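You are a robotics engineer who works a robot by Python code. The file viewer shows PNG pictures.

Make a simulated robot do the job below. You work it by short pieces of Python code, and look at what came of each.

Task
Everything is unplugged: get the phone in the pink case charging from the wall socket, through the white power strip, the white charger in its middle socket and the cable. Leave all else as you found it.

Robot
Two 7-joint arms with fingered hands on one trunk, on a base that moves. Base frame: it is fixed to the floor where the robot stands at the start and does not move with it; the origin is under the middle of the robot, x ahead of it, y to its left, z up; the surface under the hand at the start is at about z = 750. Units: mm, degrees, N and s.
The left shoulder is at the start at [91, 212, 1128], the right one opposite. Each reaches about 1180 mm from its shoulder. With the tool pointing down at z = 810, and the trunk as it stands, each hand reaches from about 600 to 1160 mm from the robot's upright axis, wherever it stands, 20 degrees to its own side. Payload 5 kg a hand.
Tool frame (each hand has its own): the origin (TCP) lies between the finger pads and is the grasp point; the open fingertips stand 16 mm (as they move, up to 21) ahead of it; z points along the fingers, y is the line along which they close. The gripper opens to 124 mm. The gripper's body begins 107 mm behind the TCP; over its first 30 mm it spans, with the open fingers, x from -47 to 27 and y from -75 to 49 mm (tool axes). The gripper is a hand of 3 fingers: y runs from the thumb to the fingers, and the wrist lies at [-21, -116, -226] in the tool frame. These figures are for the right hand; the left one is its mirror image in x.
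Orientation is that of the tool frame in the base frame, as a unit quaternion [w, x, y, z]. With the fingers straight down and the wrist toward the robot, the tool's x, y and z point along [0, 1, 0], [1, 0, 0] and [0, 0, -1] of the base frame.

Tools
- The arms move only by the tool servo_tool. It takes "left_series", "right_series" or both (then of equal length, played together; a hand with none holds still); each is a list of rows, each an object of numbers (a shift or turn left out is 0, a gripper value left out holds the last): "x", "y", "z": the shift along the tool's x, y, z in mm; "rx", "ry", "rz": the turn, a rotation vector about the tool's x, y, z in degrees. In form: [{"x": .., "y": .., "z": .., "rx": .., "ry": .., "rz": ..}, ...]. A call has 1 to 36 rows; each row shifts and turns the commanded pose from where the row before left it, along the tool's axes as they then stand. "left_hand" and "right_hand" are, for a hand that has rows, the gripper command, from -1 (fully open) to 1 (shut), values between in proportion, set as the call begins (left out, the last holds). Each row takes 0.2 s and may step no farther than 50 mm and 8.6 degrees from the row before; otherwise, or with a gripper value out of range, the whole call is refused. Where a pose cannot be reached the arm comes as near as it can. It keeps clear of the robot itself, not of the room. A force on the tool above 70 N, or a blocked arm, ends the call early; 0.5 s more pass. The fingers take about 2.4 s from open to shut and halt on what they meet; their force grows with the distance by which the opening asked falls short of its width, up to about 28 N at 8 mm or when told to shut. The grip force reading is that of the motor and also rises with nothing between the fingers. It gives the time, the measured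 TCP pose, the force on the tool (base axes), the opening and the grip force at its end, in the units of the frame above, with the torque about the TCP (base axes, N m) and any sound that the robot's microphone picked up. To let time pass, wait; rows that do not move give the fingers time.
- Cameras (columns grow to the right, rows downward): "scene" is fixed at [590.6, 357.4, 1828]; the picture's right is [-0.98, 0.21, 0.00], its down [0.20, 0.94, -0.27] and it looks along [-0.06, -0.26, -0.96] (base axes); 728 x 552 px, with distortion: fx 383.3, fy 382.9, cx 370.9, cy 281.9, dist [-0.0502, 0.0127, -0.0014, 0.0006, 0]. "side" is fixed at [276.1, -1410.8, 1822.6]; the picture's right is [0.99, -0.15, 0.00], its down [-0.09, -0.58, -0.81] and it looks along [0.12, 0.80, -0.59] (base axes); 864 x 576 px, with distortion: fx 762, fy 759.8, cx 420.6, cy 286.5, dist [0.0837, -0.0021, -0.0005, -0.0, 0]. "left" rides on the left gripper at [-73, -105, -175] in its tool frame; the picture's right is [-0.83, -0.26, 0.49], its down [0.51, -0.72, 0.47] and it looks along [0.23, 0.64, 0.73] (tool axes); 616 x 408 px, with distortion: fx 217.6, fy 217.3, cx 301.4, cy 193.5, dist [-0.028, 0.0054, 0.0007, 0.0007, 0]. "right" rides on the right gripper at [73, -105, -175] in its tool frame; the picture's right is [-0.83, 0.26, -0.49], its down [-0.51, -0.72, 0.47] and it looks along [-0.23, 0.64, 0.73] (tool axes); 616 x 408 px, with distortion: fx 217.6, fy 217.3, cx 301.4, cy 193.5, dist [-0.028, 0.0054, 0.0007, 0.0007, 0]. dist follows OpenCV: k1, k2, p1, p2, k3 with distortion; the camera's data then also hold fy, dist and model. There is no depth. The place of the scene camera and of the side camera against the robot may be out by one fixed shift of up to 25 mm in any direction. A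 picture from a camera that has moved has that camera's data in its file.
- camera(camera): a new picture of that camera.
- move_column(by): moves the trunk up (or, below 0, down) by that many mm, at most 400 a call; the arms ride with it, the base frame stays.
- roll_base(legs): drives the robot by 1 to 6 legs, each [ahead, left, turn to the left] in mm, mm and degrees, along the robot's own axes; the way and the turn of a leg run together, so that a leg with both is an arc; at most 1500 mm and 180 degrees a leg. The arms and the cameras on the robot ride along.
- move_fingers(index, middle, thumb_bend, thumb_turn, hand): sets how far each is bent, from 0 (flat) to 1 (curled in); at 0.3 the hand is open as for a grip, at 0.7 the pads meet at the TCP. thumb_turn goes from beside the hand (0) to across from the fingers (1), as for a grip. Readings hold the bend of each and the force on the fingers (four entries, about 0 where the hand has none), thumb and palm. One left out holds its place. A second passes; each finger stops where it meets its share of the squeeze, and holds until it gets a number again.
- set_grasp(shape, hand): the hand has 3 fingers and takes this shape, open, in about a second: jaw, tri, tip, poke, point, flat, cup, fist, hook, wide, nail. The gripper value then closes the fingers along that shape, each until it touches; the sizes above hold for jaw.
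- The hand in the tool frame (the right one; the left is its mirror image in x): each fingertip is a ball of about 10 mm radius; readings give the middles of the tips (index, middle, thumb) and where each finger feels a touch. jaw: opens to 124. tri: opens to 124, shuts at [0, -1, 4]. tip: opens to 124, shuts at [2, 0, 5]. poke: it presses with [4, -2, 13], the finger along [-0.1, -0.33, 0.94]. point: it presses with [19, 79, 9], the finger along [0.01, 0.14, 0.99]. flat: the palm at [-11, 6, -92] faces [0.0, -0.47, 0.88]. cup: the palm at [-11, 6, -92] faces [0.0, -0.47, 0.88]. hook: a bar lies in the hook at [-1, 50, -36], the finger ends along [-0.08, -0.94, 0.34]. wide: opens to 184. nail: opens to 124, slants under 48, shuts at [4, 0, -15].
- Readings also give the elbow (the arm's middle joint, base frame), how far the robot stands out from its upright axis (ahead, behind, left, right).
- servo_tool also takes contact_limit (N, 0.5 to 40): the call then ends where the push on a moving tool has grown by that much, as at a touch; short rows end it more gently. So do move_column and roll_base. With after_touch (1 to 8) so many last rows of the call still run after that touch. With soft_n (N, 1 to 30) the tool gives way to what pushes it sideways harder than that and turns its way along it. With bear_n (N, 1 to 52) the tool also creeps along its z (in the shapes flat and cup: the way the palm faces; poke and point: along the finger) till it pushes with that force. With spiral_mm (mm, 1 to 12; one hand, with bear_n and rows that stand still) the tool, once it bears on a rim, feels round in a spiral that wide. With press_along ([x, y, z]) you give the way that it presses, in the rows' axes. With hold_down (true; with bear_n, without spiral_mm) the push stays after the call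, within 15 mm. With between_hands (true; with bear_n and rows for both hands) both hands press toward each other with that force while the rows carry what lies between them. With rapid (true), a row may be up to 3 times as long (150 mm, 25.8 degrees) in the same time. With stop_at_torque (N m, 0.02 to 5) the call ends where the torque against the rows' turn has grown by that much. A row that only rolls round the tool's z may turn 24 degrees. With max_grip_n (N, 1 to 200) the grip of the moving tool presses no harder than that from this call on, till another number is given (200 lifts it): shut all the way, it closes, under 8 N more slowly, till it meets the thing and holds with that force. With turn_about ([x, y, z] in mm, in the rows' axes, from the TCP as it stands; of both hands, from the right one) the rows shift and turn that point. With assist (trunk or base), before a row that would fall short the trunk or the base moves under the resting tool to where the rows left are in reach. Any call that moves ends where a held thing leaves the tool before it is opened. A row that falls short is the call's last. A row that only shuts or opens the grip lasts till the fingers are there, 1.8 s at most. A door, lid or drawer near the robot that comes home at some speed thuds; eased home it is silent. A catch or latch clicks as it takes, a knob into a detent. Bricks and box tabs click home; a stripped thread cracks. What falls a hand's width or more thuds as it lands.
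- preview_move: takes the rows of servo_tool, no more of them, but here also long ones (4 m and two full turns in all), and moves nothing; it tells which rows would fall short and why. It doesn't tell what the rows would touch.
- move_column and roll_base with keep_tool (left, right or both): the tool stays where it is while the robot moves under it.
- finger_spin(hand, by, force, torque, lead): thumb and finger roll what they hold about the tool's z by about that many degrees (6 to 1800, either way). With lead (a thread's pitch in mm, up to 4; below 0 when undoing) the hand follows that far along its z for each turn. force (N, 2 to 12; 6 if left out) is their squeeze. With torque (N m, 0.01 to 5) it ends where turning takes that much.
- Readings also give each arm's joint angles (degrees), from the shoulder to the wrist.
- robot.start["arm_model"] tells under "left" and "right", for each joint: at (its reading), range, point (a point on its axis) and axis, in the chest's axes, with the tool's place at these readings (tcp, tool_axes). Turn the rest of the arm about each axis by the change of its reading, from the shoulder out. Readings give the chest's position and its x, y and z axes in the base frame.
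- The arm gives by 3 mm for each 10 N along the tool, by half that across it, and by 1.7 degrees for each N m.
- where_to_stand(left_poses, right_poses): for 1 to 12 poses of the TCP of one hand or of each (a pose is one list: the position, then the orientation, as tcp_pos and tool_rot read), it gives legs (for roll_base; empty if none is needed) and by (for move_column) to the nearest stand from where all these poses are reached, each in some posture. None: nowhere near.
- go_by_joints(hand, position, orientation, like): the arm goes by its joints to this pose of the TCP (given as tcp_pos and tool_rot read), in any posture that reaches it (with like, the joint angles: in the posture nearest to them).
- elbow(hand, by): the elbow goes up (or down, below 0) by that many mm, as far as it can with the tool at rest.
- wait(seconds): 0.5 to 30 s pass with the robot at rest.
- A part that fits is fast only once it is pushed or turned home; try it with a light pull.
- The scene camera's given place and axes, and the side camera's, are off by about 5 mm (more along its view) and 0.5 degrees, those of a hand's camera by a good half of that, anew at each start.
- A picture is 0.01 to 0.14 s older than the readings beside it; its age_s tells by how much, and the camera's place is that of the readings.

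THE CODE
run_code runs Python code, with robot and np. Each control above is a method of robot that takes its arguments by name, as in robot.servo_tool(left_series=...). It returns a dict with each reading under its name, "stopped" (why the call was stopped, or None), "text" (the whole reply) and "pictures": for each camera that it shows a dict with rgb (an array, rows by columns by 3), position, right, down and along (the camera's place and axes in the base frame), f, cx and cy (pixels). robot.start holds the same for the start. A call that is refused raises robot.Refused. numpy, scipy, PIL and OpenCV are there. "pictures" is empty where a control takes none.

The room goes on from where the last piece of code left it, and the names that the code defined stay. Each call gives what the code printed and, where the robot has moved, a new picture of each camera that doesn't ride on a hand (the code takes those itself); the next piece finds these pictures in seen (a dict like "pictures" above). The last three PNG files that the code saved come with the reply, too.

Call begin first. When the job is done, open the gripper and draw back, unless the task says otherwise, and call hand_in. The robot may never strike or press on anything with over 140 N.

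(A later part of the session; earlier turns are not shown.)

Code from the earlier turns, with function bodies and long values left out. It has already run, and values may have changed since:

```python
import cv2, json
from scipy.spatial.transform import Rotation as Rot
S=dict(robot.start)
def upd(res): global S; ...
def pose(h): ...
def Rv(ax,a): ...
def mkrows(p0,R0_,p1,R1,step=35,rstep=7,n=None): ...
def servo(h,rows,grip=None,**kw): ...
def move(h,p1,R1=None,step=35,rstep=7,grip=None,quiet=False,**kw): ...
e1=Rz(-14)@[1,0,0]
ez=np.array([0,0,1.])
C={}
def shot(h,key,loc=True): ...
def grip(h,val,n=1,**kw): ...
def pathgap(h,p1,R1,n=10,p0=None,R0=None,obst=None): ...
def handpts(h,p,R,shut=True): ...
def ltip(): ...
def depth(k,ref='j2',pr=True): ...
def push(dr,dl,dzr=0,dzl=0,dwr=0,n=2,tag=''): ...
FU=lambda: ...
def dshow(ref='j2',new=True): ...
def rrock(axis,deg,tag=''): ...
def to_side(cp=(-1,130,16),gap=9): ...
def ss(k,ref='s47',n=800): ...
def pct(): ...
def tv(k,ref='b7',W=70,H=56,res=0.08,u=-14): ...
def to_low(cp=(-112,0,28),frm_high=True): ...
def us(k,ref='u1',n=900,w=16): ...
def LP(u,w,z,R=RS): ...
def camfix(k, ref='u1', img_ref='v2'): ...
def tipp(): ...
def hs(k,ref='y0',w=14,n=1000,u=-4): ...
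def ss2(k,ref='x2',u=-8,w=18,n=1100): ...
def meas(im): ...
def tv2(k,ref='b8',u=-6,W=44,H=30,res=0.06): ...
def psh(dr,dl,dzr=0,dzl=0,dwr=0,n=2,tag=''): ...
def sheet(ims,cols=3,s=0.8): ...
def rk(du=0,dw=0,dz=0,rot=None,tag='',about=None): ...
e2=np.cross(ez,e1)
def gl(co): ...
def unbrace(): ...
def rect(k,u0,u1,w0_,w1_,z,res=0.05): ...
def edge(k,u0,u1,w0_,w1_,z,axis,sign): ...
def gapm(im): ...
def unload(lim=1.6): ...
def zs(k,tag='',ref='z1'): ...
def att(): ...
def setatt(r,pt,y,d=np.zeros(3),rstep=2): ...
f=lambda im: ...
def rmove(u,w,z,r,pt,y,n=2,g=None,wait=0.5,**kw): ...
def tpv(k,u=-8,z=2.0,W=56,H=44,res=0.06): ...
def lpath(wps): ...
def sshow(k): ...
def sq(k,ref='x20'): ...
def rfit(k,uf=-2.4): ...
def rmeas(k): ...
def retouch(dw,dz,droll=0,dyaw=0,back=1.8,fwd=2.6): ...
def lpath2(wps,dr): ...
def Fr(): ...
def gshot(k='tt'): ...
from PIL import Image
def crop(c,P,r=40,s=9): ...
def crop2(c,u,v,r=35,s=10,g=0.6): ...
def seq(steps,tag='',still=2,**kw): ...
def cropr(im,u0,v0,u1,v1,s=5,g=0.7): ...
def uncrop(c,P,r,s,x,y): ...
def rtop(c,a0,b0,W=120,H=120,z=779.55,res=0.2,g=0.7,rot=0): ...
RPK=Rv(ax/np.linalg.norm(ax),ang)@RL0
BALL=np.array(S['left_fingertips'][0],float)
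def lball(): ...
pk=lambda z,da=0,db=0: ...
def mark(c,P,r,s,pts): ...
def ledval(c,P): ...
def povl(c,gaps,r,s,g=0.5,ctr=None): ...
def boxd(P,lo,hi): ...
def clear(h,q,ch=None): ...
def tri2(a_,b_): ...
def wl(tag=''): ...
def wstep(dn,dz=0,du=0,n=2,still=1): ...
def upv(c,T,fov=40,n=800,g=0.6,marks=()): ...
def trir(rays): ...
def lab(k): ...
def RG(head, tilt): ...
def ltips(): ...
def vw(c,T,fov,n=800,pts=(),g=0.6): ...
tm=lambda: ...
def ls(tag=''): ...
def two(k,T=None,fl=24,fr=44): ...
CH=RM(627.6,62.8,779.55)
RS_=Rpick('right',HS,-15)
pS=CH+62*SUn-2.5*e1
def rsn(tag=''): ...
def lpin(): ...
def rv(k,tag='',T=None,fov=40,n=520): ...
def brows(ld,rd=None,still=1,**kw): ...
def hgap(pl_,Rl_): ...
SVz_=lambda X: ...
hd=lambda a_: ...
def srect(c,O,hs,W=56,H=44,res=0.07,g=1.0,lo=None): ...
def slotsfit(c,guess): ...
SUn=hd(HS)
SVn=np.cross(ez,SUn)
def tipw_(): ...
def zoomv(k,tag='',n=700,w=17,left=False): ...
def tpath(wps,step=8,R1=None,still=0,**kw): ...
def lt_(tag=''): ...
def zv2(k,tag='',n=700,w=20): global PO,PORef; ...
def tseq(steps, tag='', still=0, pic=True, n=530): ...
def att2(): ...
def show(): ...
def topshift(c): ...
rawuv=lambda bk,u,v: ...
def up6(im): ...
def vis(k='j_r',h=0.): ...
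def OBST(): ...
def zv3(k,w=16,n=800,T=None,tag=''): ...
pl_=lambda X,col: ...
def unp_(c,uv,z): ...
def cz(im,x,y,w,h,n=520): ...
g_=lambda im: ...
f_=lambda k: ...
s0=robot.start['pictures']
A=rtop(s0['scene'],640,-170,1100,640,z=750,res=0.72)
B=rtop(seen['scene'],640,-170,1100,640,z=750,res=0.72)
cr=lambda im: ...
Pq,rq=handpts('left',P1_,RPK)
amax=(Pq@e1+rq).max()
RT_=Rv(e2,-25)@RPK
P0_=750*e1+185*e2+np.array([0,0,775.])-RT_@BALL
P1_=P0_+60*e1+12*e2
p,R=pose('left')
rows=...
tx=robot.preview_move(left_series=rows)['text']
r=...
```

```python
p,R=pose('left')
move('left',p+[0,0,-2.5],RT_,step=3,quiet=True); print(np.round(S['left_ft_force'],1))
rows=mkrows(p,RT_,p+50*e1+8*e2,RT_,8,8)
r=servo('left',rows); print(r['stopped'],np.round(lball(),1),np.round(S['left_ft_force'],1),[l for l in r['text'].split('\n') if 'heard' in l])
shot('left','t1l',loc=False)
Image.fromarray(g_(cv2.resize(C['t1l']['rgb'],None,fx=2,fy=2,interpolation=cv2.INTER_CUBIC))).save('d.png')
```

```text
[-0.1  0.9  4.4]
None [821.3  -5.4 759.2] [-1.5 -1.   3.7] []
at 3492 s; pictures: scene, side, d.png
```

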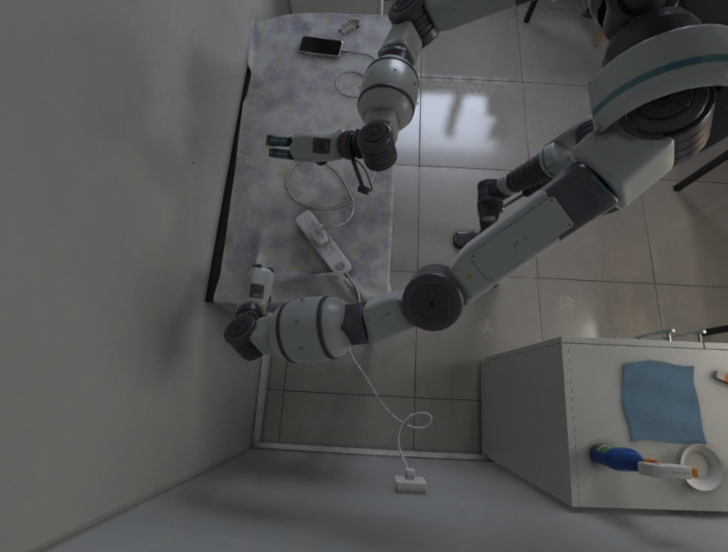

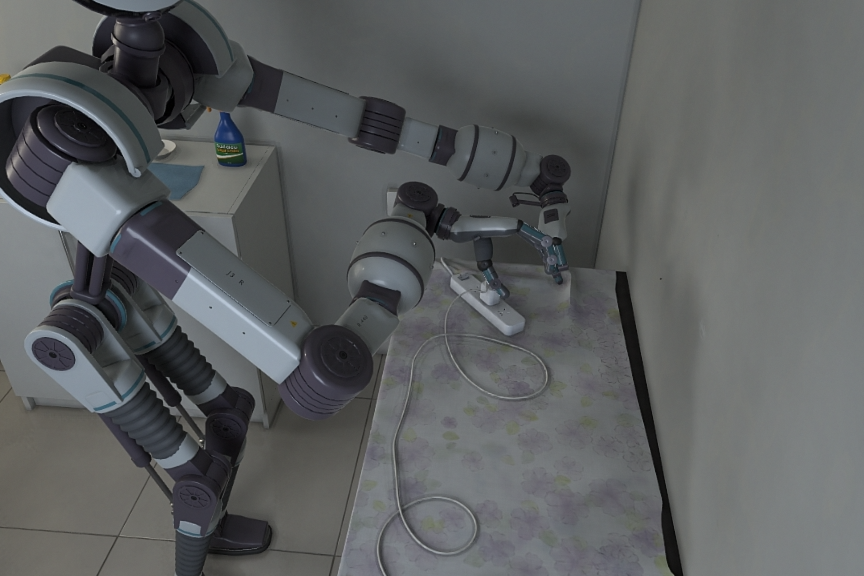

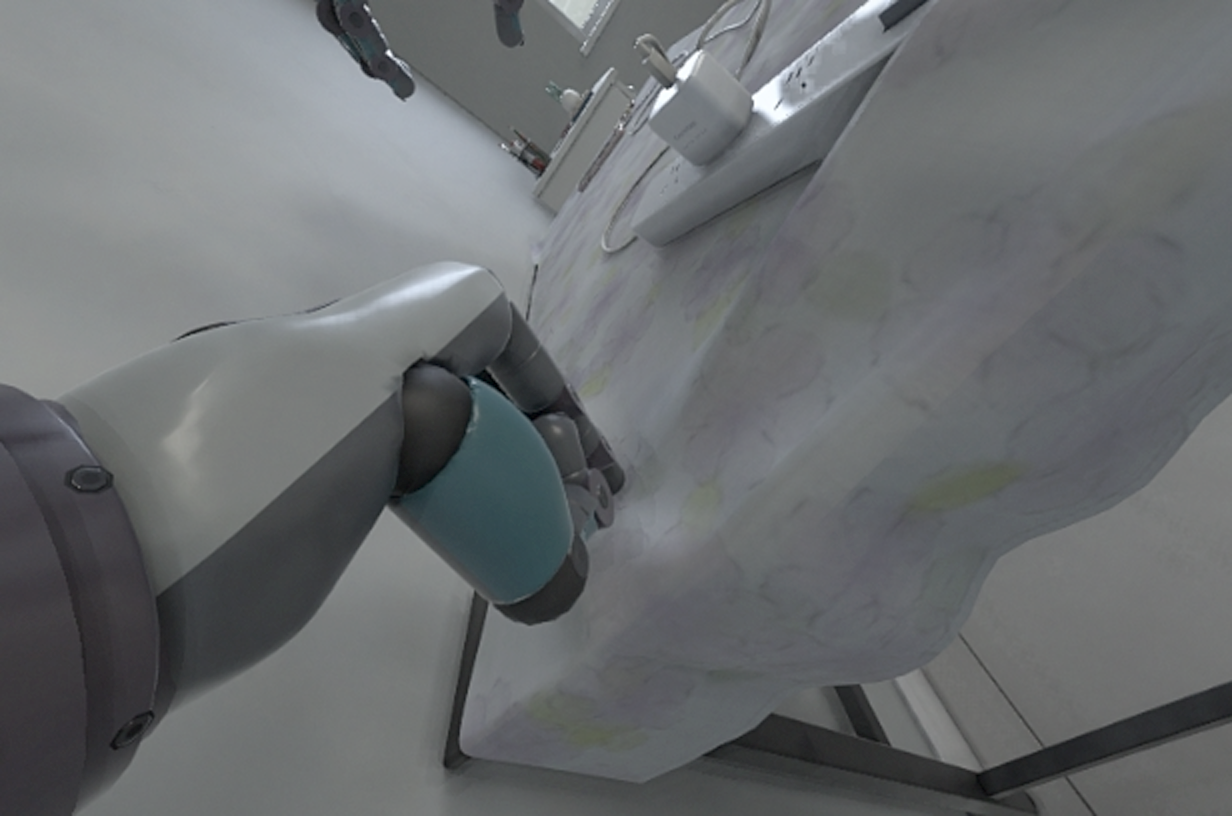

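```python
p,R=pose('left')
move('left',p+[0,0,40],RT_,step=20,quiet=True)
move('left',600*e1+330*e2+np.array([0,0,960.]),RT_,step=49,quiet=True)
sc_=robot.camera(camera='scene')['pictures']['scene']
A=rtop(s0['scene'],700,90,380,380,z=779.55,res=0.5); B=rtop(sc_,700,90,380,380,z=779.55,res=0.5)
Image.fromarray(np.hstack([A,B])).save('d.png')
print('RS_',np.round(RS_,2),'pS',np.round([pS@e1,pS@e2,pS[2]]),np.round([(pS-CH)@SUn,(pS-CH)@SVn]),'y head',np.degrees(np.arctan2(RS_[:,1]@e2,RS_[:,1]@e1)))
print('rot',np.degrees(Rot.from_matrix(pose('right')[1].T@RS_).magnitude()))
```

```text
RS_ [[-0.37  0.92 -0.1 ]
 [ 0.89  0.38  0.24]
 [ 0.26  0.   -0.97]] pS [662.  13. 772.] [61. -2.] y head 36.60000000000001
rot 66.15958974803044
at 3495 s; pictures: scene, side, d.png
```

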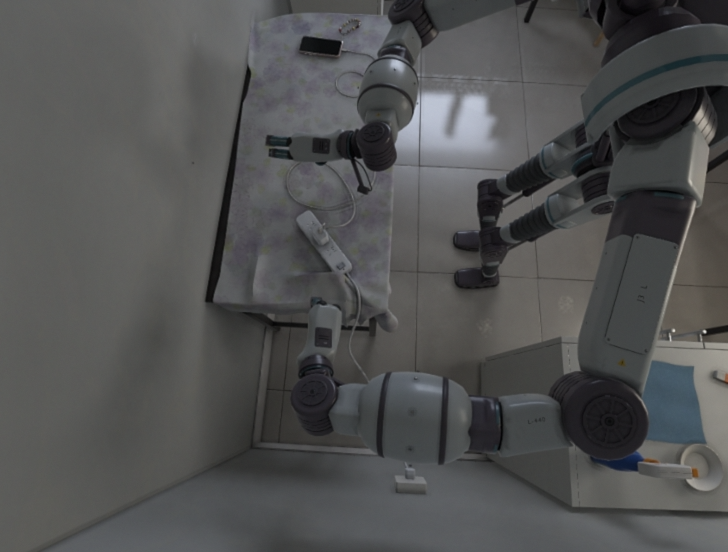

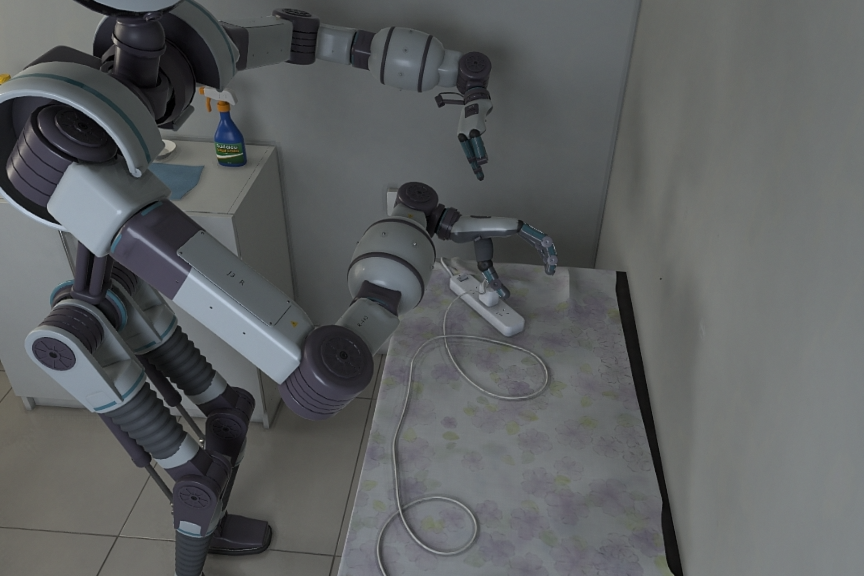

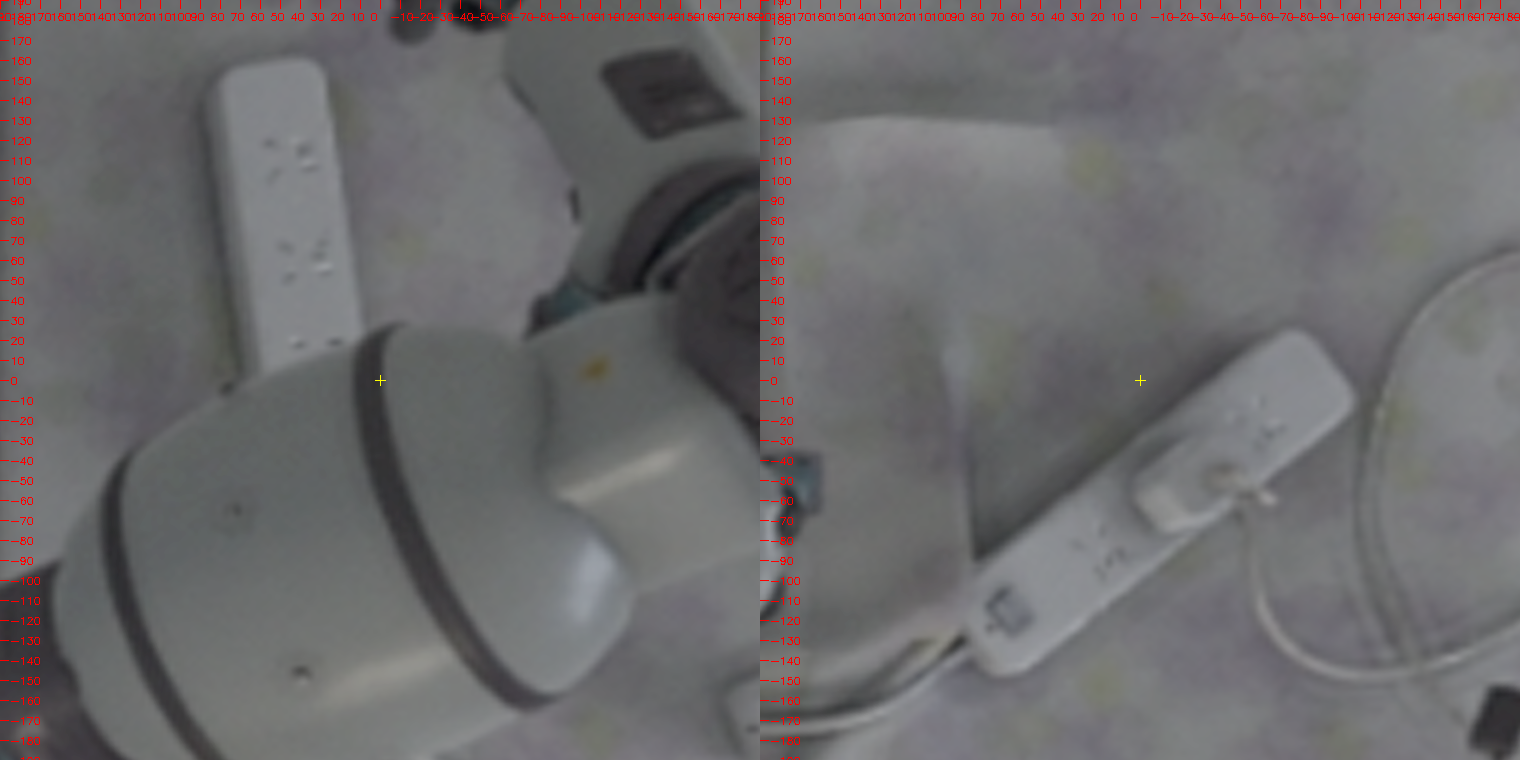

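```python
RG0=Rv(ez,2.7)@RS_; pG0=687.4*e1+16.8*e2+772*ez
RG1=Rv(ez,54)@RG0; pG1=812*e1+118*e2+775*ez
p,R=pose('right'); pA=pG0+[0,0,120]-25*RG0[:,2]*[1,1,0]/0.26
rows=mkrows(p,R,pA,RG0,45,8.4); n1=len(rows)
rows2=mkrows(pA,RG0,pG0,RG0,45,8.4)+mkrows(pG0,RG0,pG1,RG1,45,8.4)
tx=robot.preview_move(right_series=rows+rows2)['text']; print(n1,len(rows2),tx[:600])
g1=pathgap('right',pA,RG0); g2=pathgap('right',pG1,RG1,p0=pG0,R0=RG0)
if 'every row is in reach' in tx and g1>10:
    servo('right',rows,-0.4)
    move('right',pG0+[0,0,35],RG0,step=30,quiet=True)
    shot('right','u1r',loc=False)
    Image.fromarray(g_(cv2.resize(C['u1r']['rgb'],None,fx=2,fy=2,interpolation=cv2.INTER_CUBIC))).save('d.png')
    print(np.round(pose('right')[0]-pG0),np.round(S['right_ft_force'],1))
```

```text
9 10 right hand would fall short: row 17, 18, 19 (row 17: the arm is stretched; short by 10.0 mm and 3.0 degrees; the last pose is in reach with the trunk moved by -250.0 mm; with assist the robot looks for a place from which the rows are in reach)
right fingertips at the last pose, as now bent (base frame): [[816.0, -31.0, 774.0], [840.0, -35.0, 767.0], [806.0, -129.0, 772.0]]
path gap 75 zmin 870 amax 771 rot 68
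path gap -31 zmin 750 amax 945 rot 54
at 3495 s; pictures: scene, side
```

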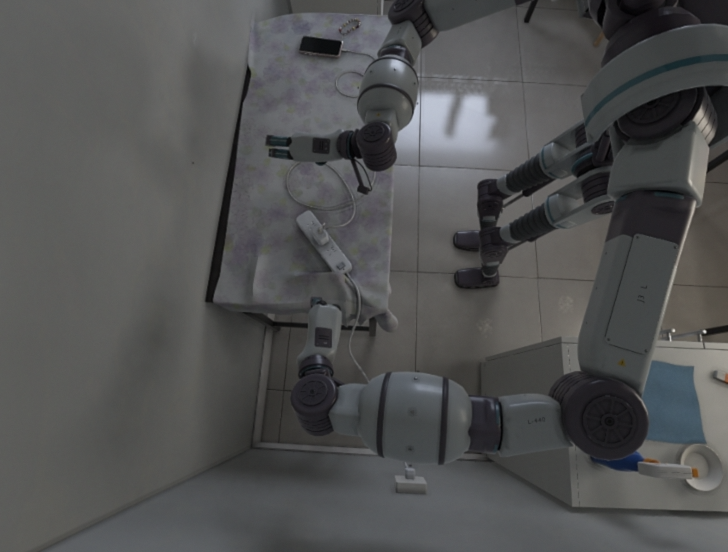

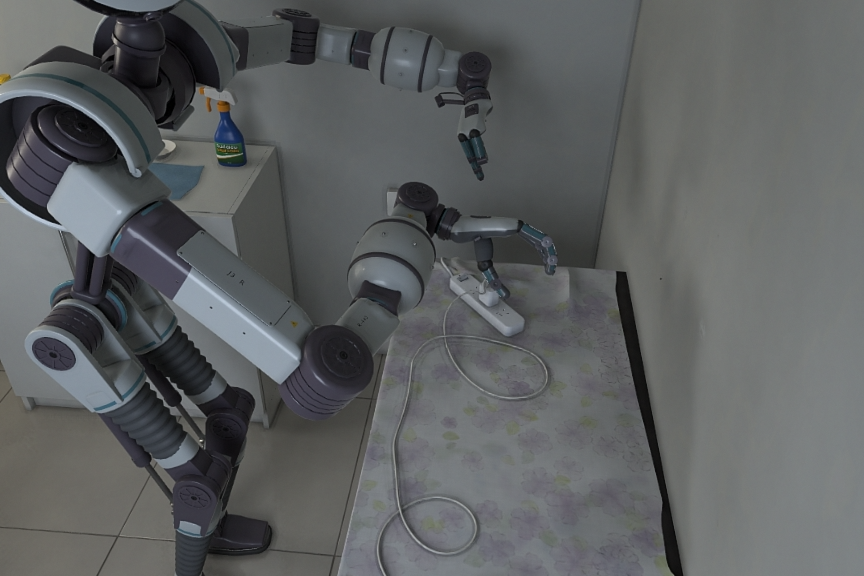

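```python
def Rj_(hdg,tilt):
    s=np.cos(np.radians(hdg))*e1+np.sin(np.radians(hdg))*e2; v=np.cross(ez,s); return Rv(v,tilt)@np.c_[-s,v,-ez]
print(np.round(Rj_(-53.4,15),2))
ok=False
for tilt,h1,a1 in ((0,3,812),(-4,-2,806),(-6,-8,800)):
    RG0=Rj_(-51,tilt); RG1=Rj_(h1,tilt); pG0=689.5*e1+14.5*e2+773*ez; pG1=a1*e1+116*e2+776*ez
    p,R=pose('right'); pA=pG0+[0,0,120]
    rows=mkrows(p,R,pA,RG0,45,8.4); rows2=mkrows(pA,RG0,pG0,RG0,45,8.4)+mkrows(pG0,RG0,pG1,RG1,45,8.4)
    tx=robot.preview_move(right_series=rows+rows2)['text']; print(tilt,tx[:200])
    if 'every row is in reach' in tx: ok=True; break
g1=pathgap('right',pA,RG0)
if ok and g1>5:
    servo('right',rows,-0.4)
    move('right',pG0+[0,0,35],RG0,step=30,quiet=True)
    shot('right','u1r',loc=False)
    Image.fromarray(g_(cv2.resize(C['u1r']['rgb'],None,fx=2,fy=2,interpolation=cv2.INTER_CUBIC))).save('d.png')
    print(np.round(pose('right')[0]-pG0),np.round(S['right_ft_force'],1))
```

```text
[[-0.37  0.92 -0.1 ]
 [ 0.89  0.38  0.24]
 [ 0.26  0.   -0.97]]
0 right hand would fall short: row 17 (row 17: the arm is stretched; short by 23.0 mm and 8.0 degrees; the last pose is in reach with the trunk moved by -50.0 mm; with assist the robot looks for a place
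-4 right hand would fall short: row 16 (row 16: the arm is stretched; short by 5.0 mm and 1.0 degrees; the last pose is in reach with the trunk moved by -150.0 mm; with assist the robot looks for a place
-6 every row is in reach
right fingertips at the last pose, as now bent (base frame): [[815.0, -31.0, 772.0], [838.0, -40.0, 774.0], [786.0, -126.0, 773.0]]
path gap 69 zmin 871 amax 741 rot 52
[-1. -0. 35.] [-0.8  0.7 -0.2]
at 3498 s; pictures: scene, side, d.png
```

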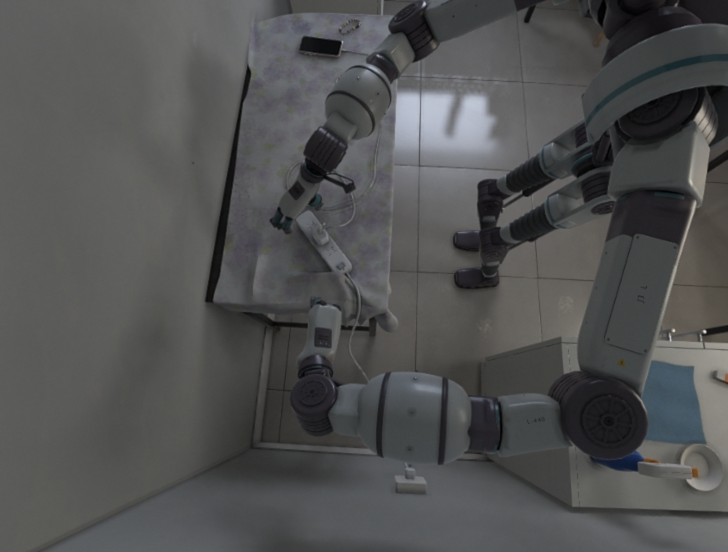

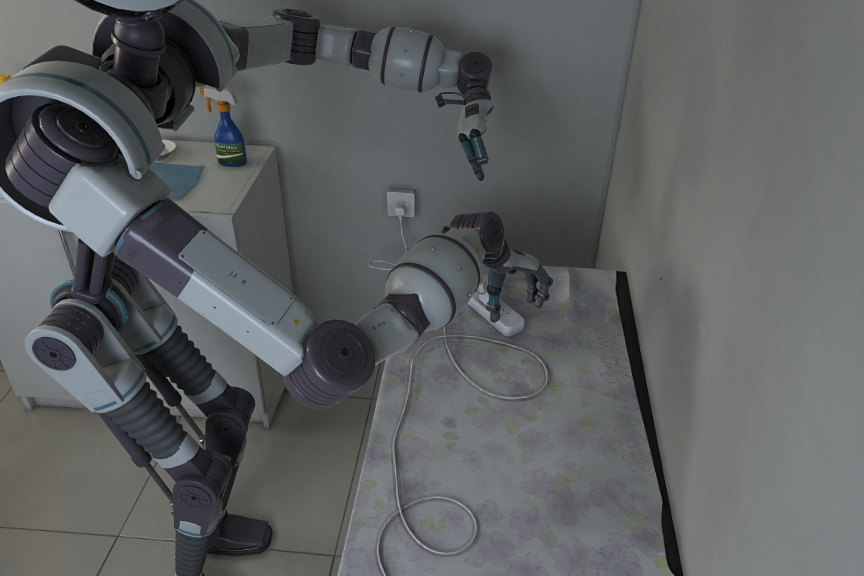

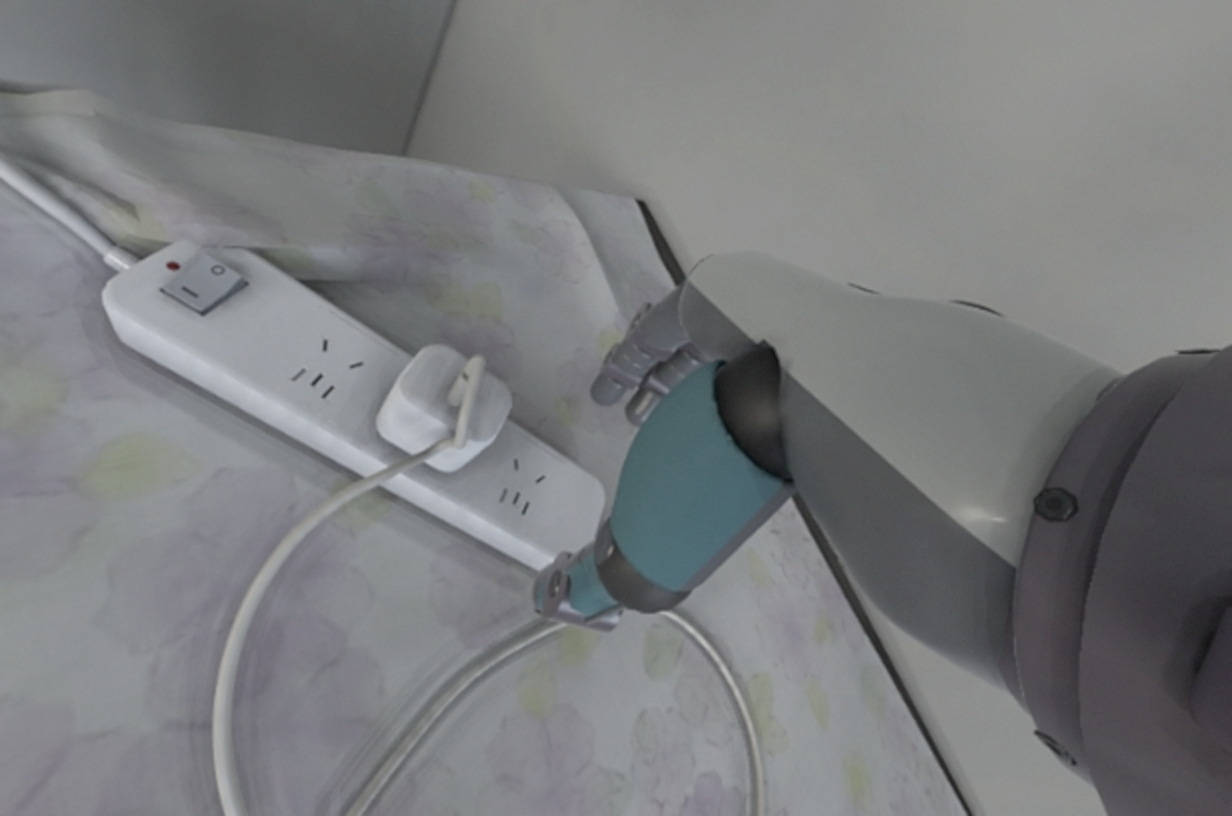

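```python
hr=lambda r:[l for l in r['text'].split('\n') if 'heard' in l]
r=move('right',pG0,RG0,step=9,quiet=True); print(r['stopped'],np.round(S['right_ft_force'],1),np.round(pose('right')[0]-pG0))
r=grip('right',1,1,max_grip_n=22); print(hr(r),[(k,np.round(S[k],1)) for k in S if k.startswith('right') and ('grip' in k or 'width' in k or 'opening' in k)],np.round(S['right_ft_force'],1))
r=move('right',pG0+[0,0,5],RG0,step=3,quiet=True); print(hr(r),np.round(S['right_ft_force'],1))
pm=(pG0+pG1)/2+[0,0,4]-8*e2; Rm=Rj_((-51+h1)/2,tilt)
r=move('right',pm,Rm,step=16,rstep=5,quiet=True); print(r['stopped'],hr(r),np.round(S['right_ft_force'],1))
shot('right','u2r',loc=False)
Image.fromarray(g_(cv2.resize(C['u2r']['rgb'],None,fx=2,fy=2,interpolation=cv2.INTER_CUBIC))).save('d.png')
```

```text
None [ 0.   0.  -0.3] [-0. -0.  2.]
[] [('right_width', np.float64(43.5)), ('right_gripper_force', np.float64(21.9))] [-0.1 -0.2 -0.2]
[] [-1.6  1.1 -1.9]
None [] [-1.3  1.5 -1.4]
at 3505 s; pictures: scene, side, d.png
```

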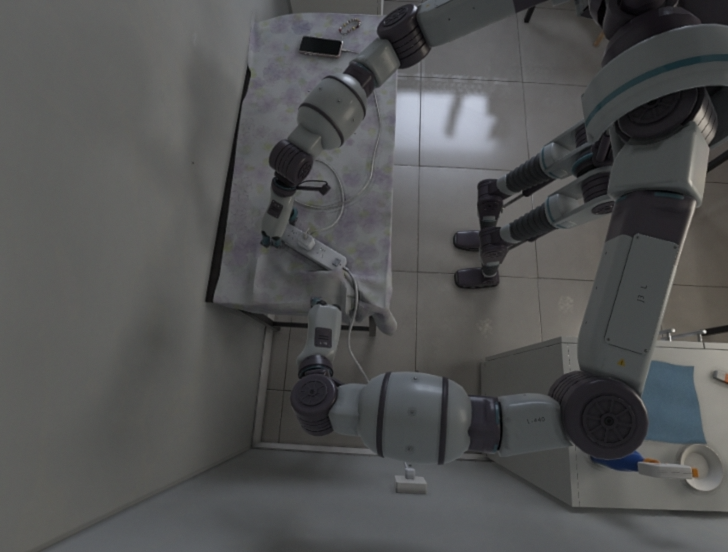

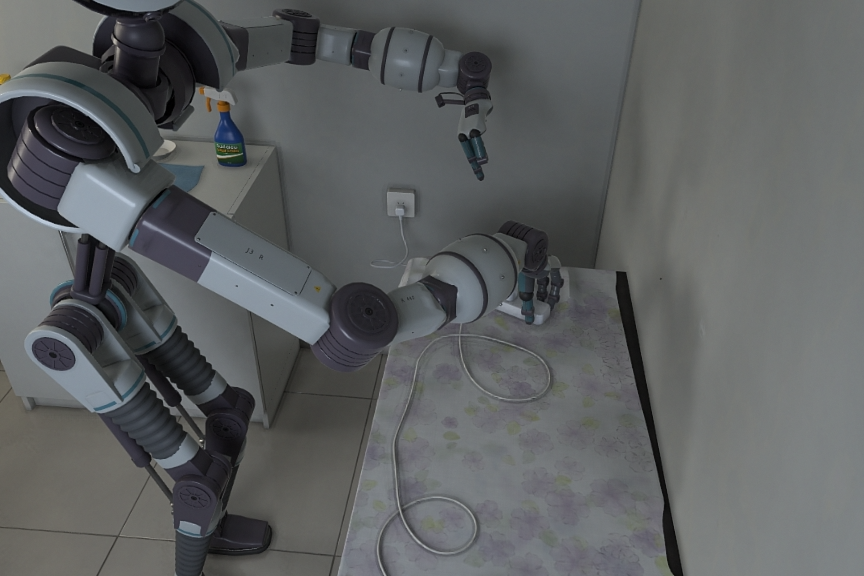

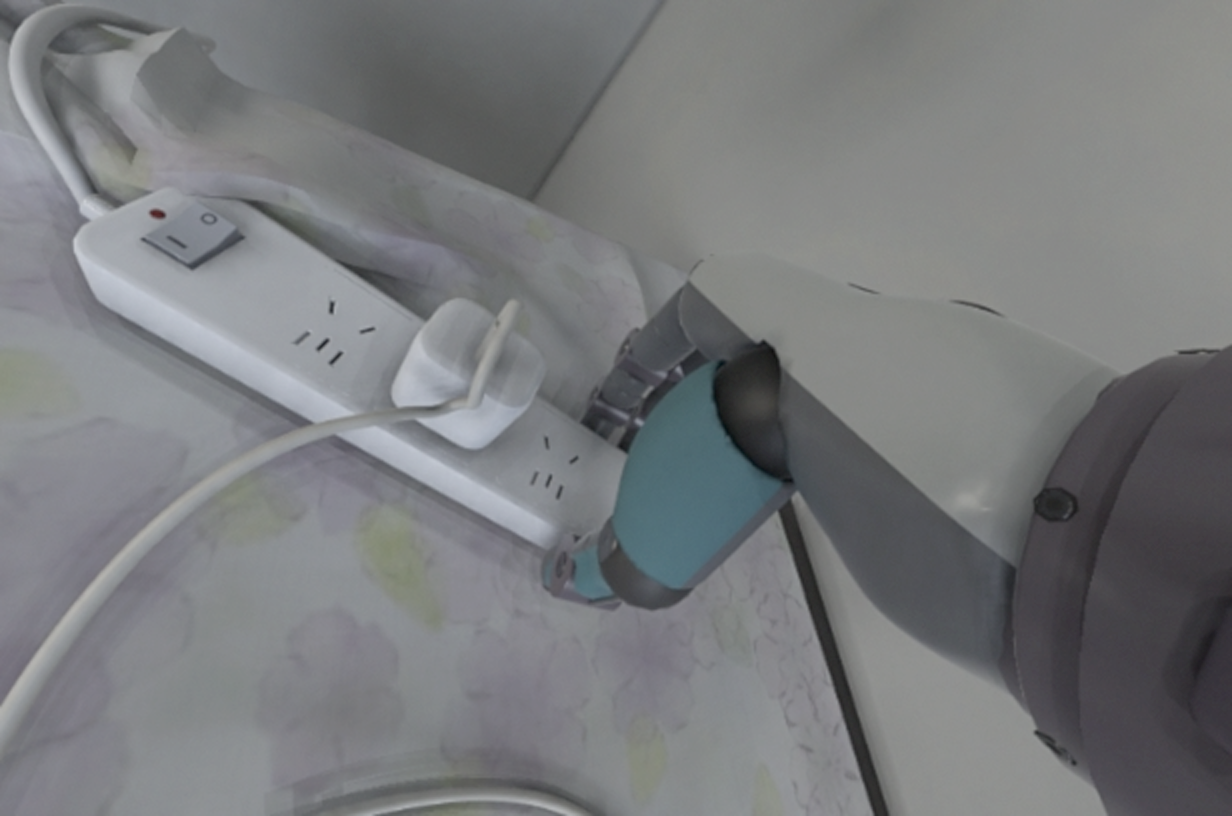

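```python
pG1b=806*e1+114*e2+777*ez
r=move('right',pG1b,Rj_(-5,tilt),step=18,rstep=5.5,quiet=True); print(r['stopped'],hr(r),np.round(S['right_ft_force'],1),np.round(pose('right')[0]-pG1b))
p,R=pose('right')
r=move('right',np.r_[p[:2],773.5],R,step=4,quiet=True); print(hr(r),np.round(S['right_ft_force'],1))
r=grip('right',-0.35,1); print(hr(r),S['right_width'])
r=move('right',p+[0,0,60],R,step=20,quiet=True); print(r['stopped'],hr(r),np.round(S['right_ft_force'],1),np.round(pose('right')[0]-p))
shot('right','u3r',loc=False)
Image.fromarray(g_(cv2.resize(C['u3r']['rgb'],None,fx=2,fy=2,interpolation=cv2.INTER_CUBIC))).save('d.png')
```

```text
None [] [-0.9  0.8 -2.1] [-1.  1. -1.]
[] [-1.1  1.8  2.5]
[] 85.7
None [] [ 0.2 -0.1 -0.2] [-1.  0. 59.]
at 3512 s; pictures: scene, side, d.png
```

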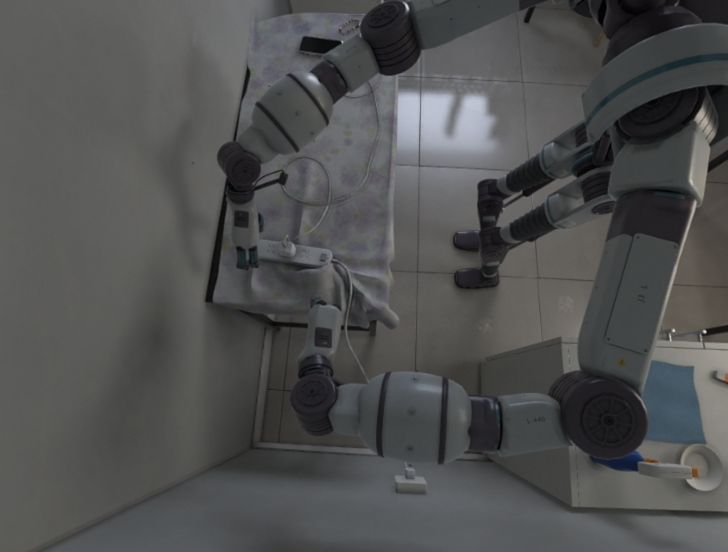

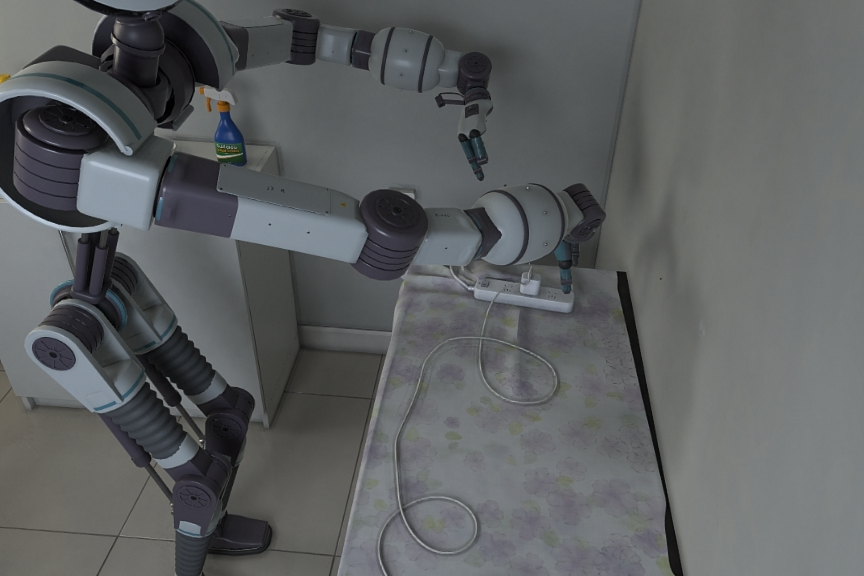

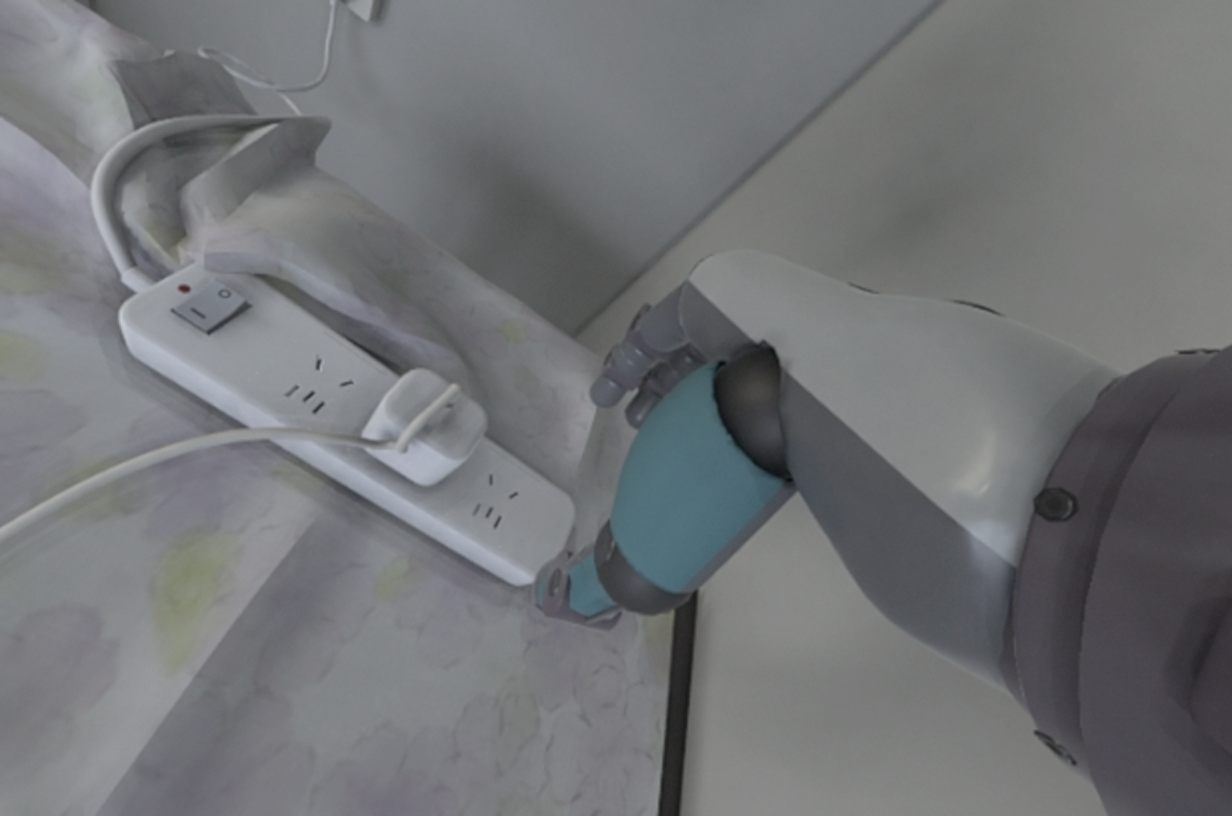

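```python
p,R=pose('right')
r=move('right',p+[0,0,70]-30*e1,R,step=35,quiet=True); print(r['stopped'],hr(r))
r=move('right',p+[0,0,85]-130*e1-60*e2,R,step=45,quiet=True,grip=-1); print(r['stopped'],hr(r))
r=upd(robot.set_grasp(shape='jaw',hand='left')); print(hr(r))
r=upd(robot.wait(seconds=1.5)); print(hr(r))
shot('right','v1r',loc=False); shot('left','v1l',loc=False)
f_=lambda k:g_(cv2.resize(C[k]['rgb'],(800,530),interpolation=cv2.INTER_CUBIC))
Tr=643*e1+128*e2+783*ez; Tc=742*e1+119*e2+828*ez
row2=np.hstack([zv3('v1r',w=35,n=533,T=Tr)[0],zv3('v1r',w=35,n=533,T=Tc)[0],zv3('v1l',w=35,n=534,T=Tr)[0][:533]])
Image.fromarray(np.vstack([np.hstack([f_('v1r'),f_('v1l')]),row2])).save('d.png')
print(S['left_width'], S['right_width'])
```

```text
None []
None []
[]
[]
117.8 118.4
at 3517 s; pictures: scene, side, d.png
```

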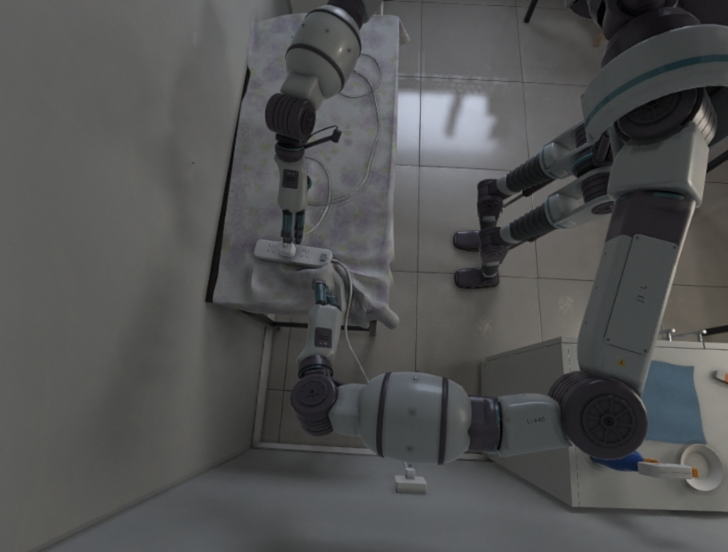

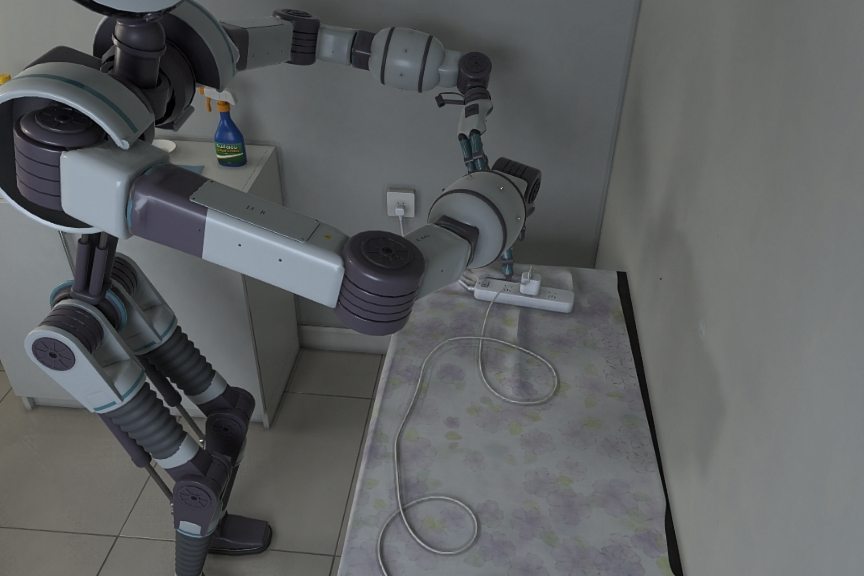

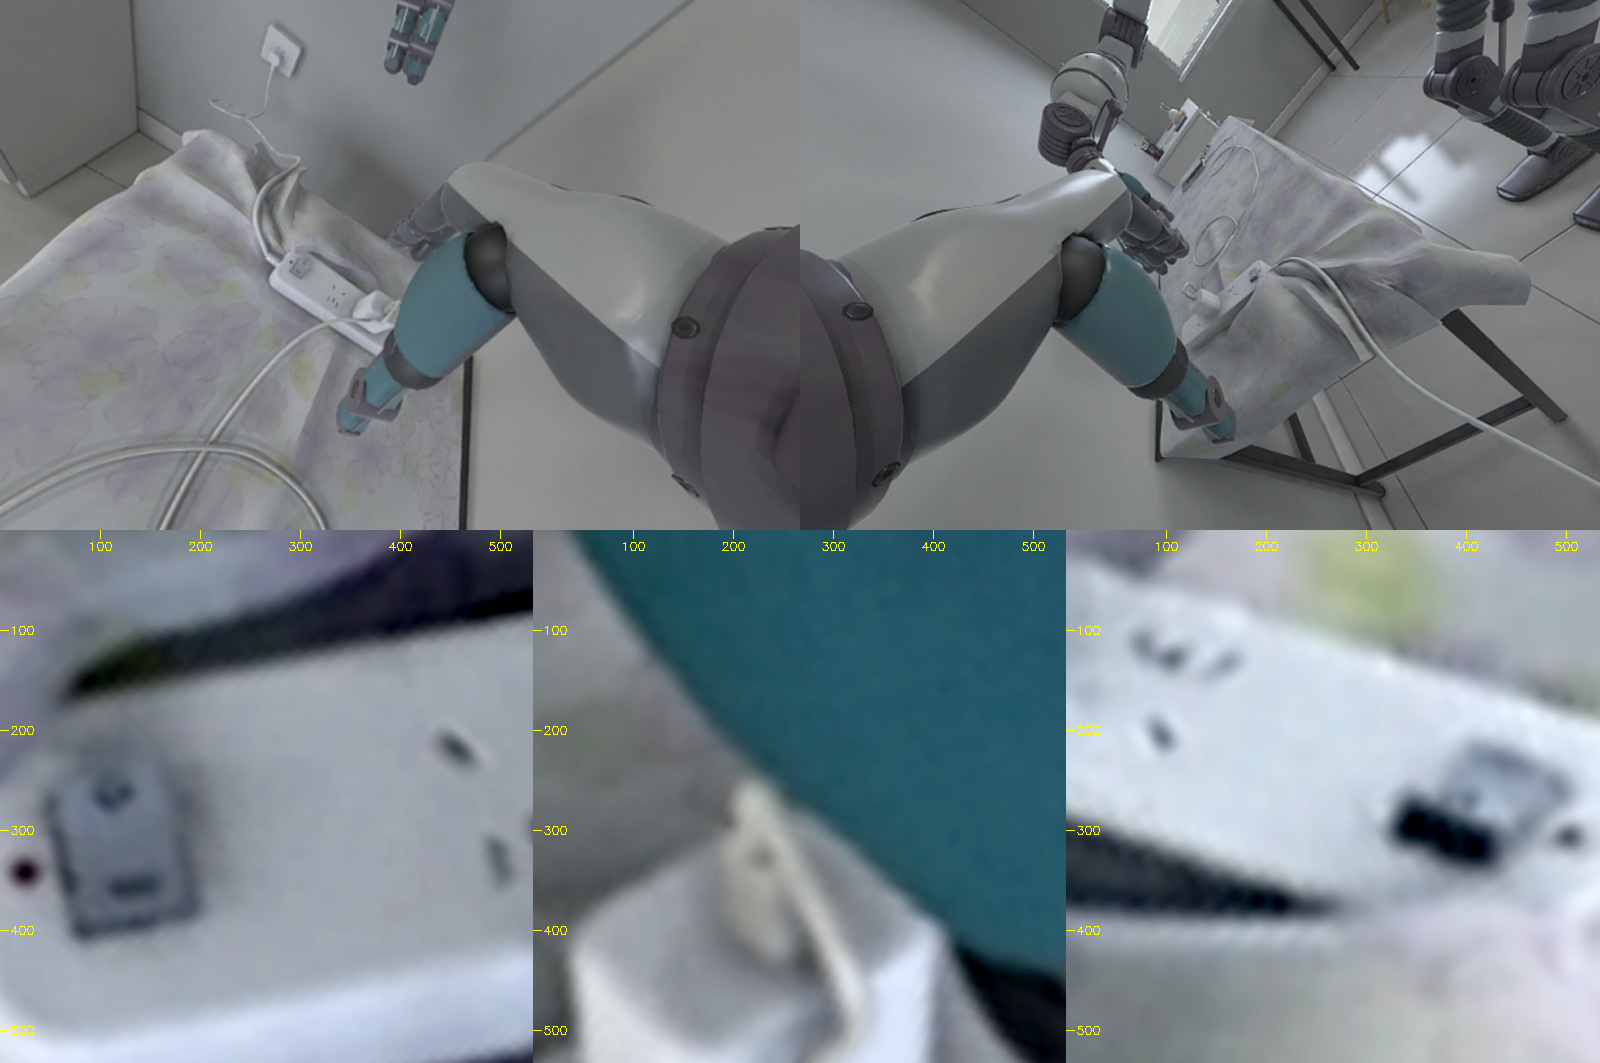

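```python
p,R=pose('right')
r=move('right',p+[0,0,70]-150*e1-110*e2,R,step=45,quiet=True); print(r['stopped'],hr(r))
r=upd(robot.wait(seconds=1.0)); print(hr(r))
sc=robot.camera(camera='scene')['pictures']['scene']; shot('left','w1l',loc=False)
A=rtop(sc,720,110,320,320,z=779.55,res=0.6)
Image.fromarray(np.hstack([g_(cz(sc['rgb'],335,46,42,42,n=533)),A[:533,:533],zv3('w1l',w=75,n=533,T=(Tr+Tc)/2)[0]])).save('d.png')
```

```text
None []
[]
at 3523 s; pictures: scene, side, d.png
```

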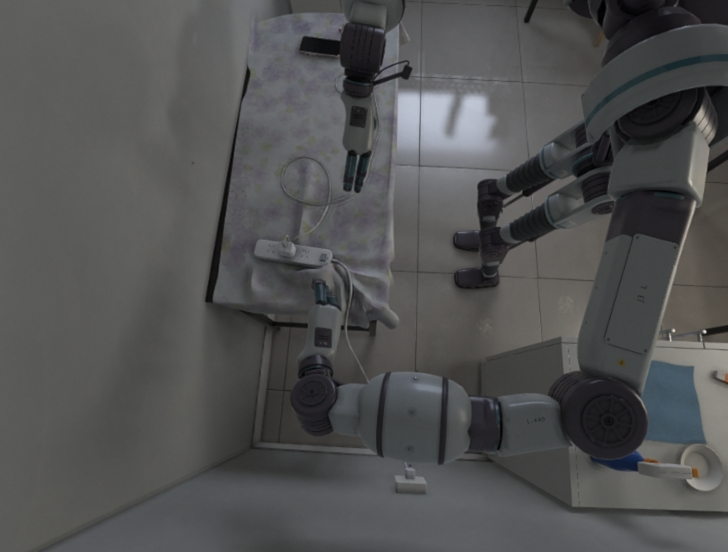

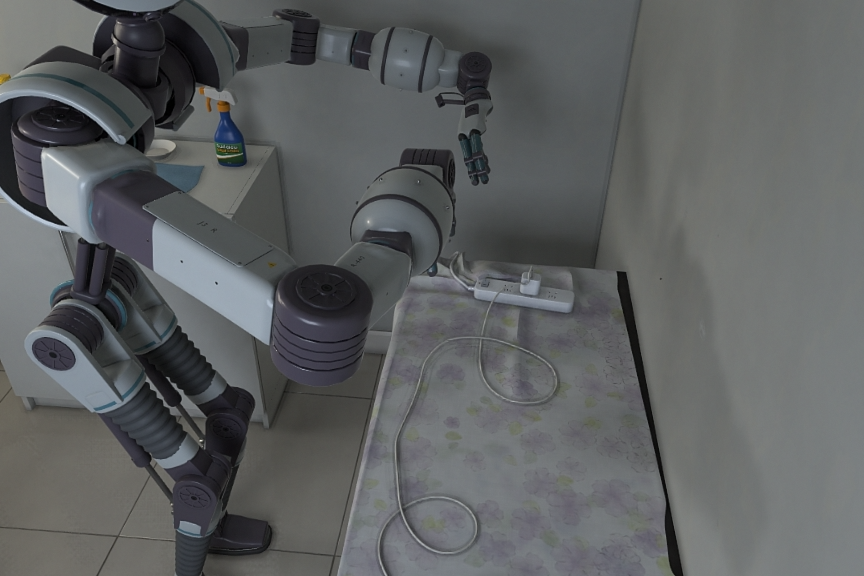

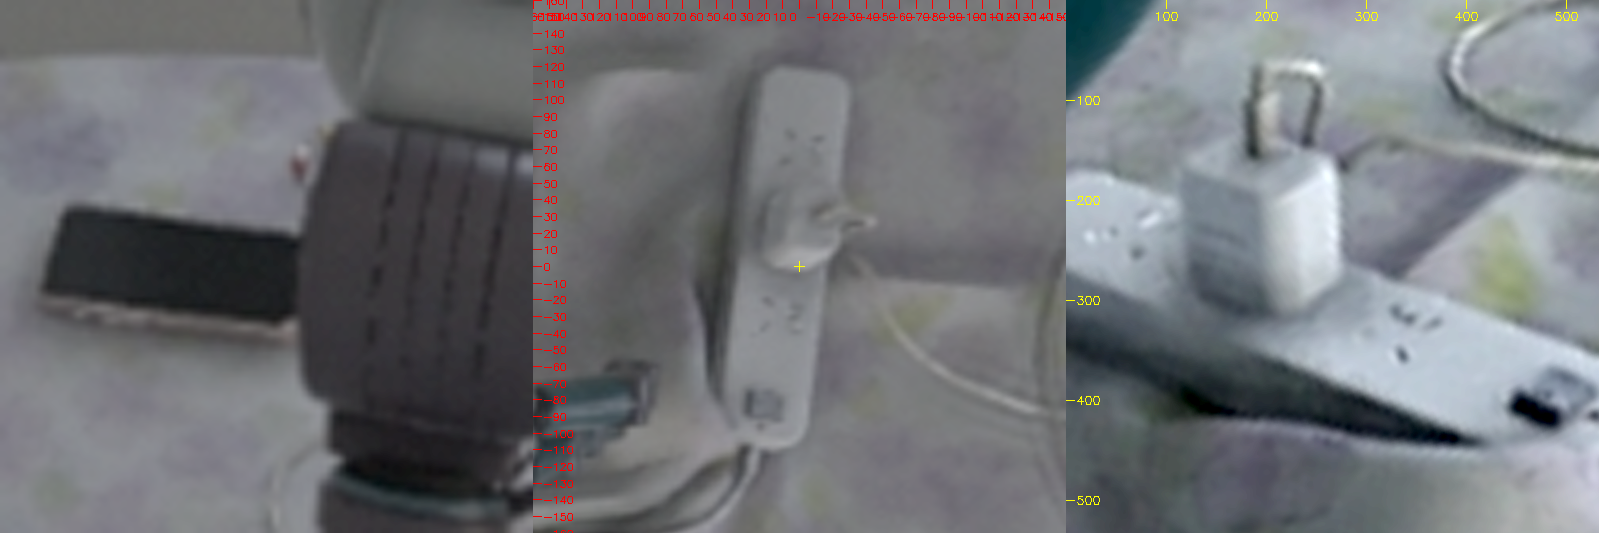

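Request:
hand_in()

```text
Handed in.
```

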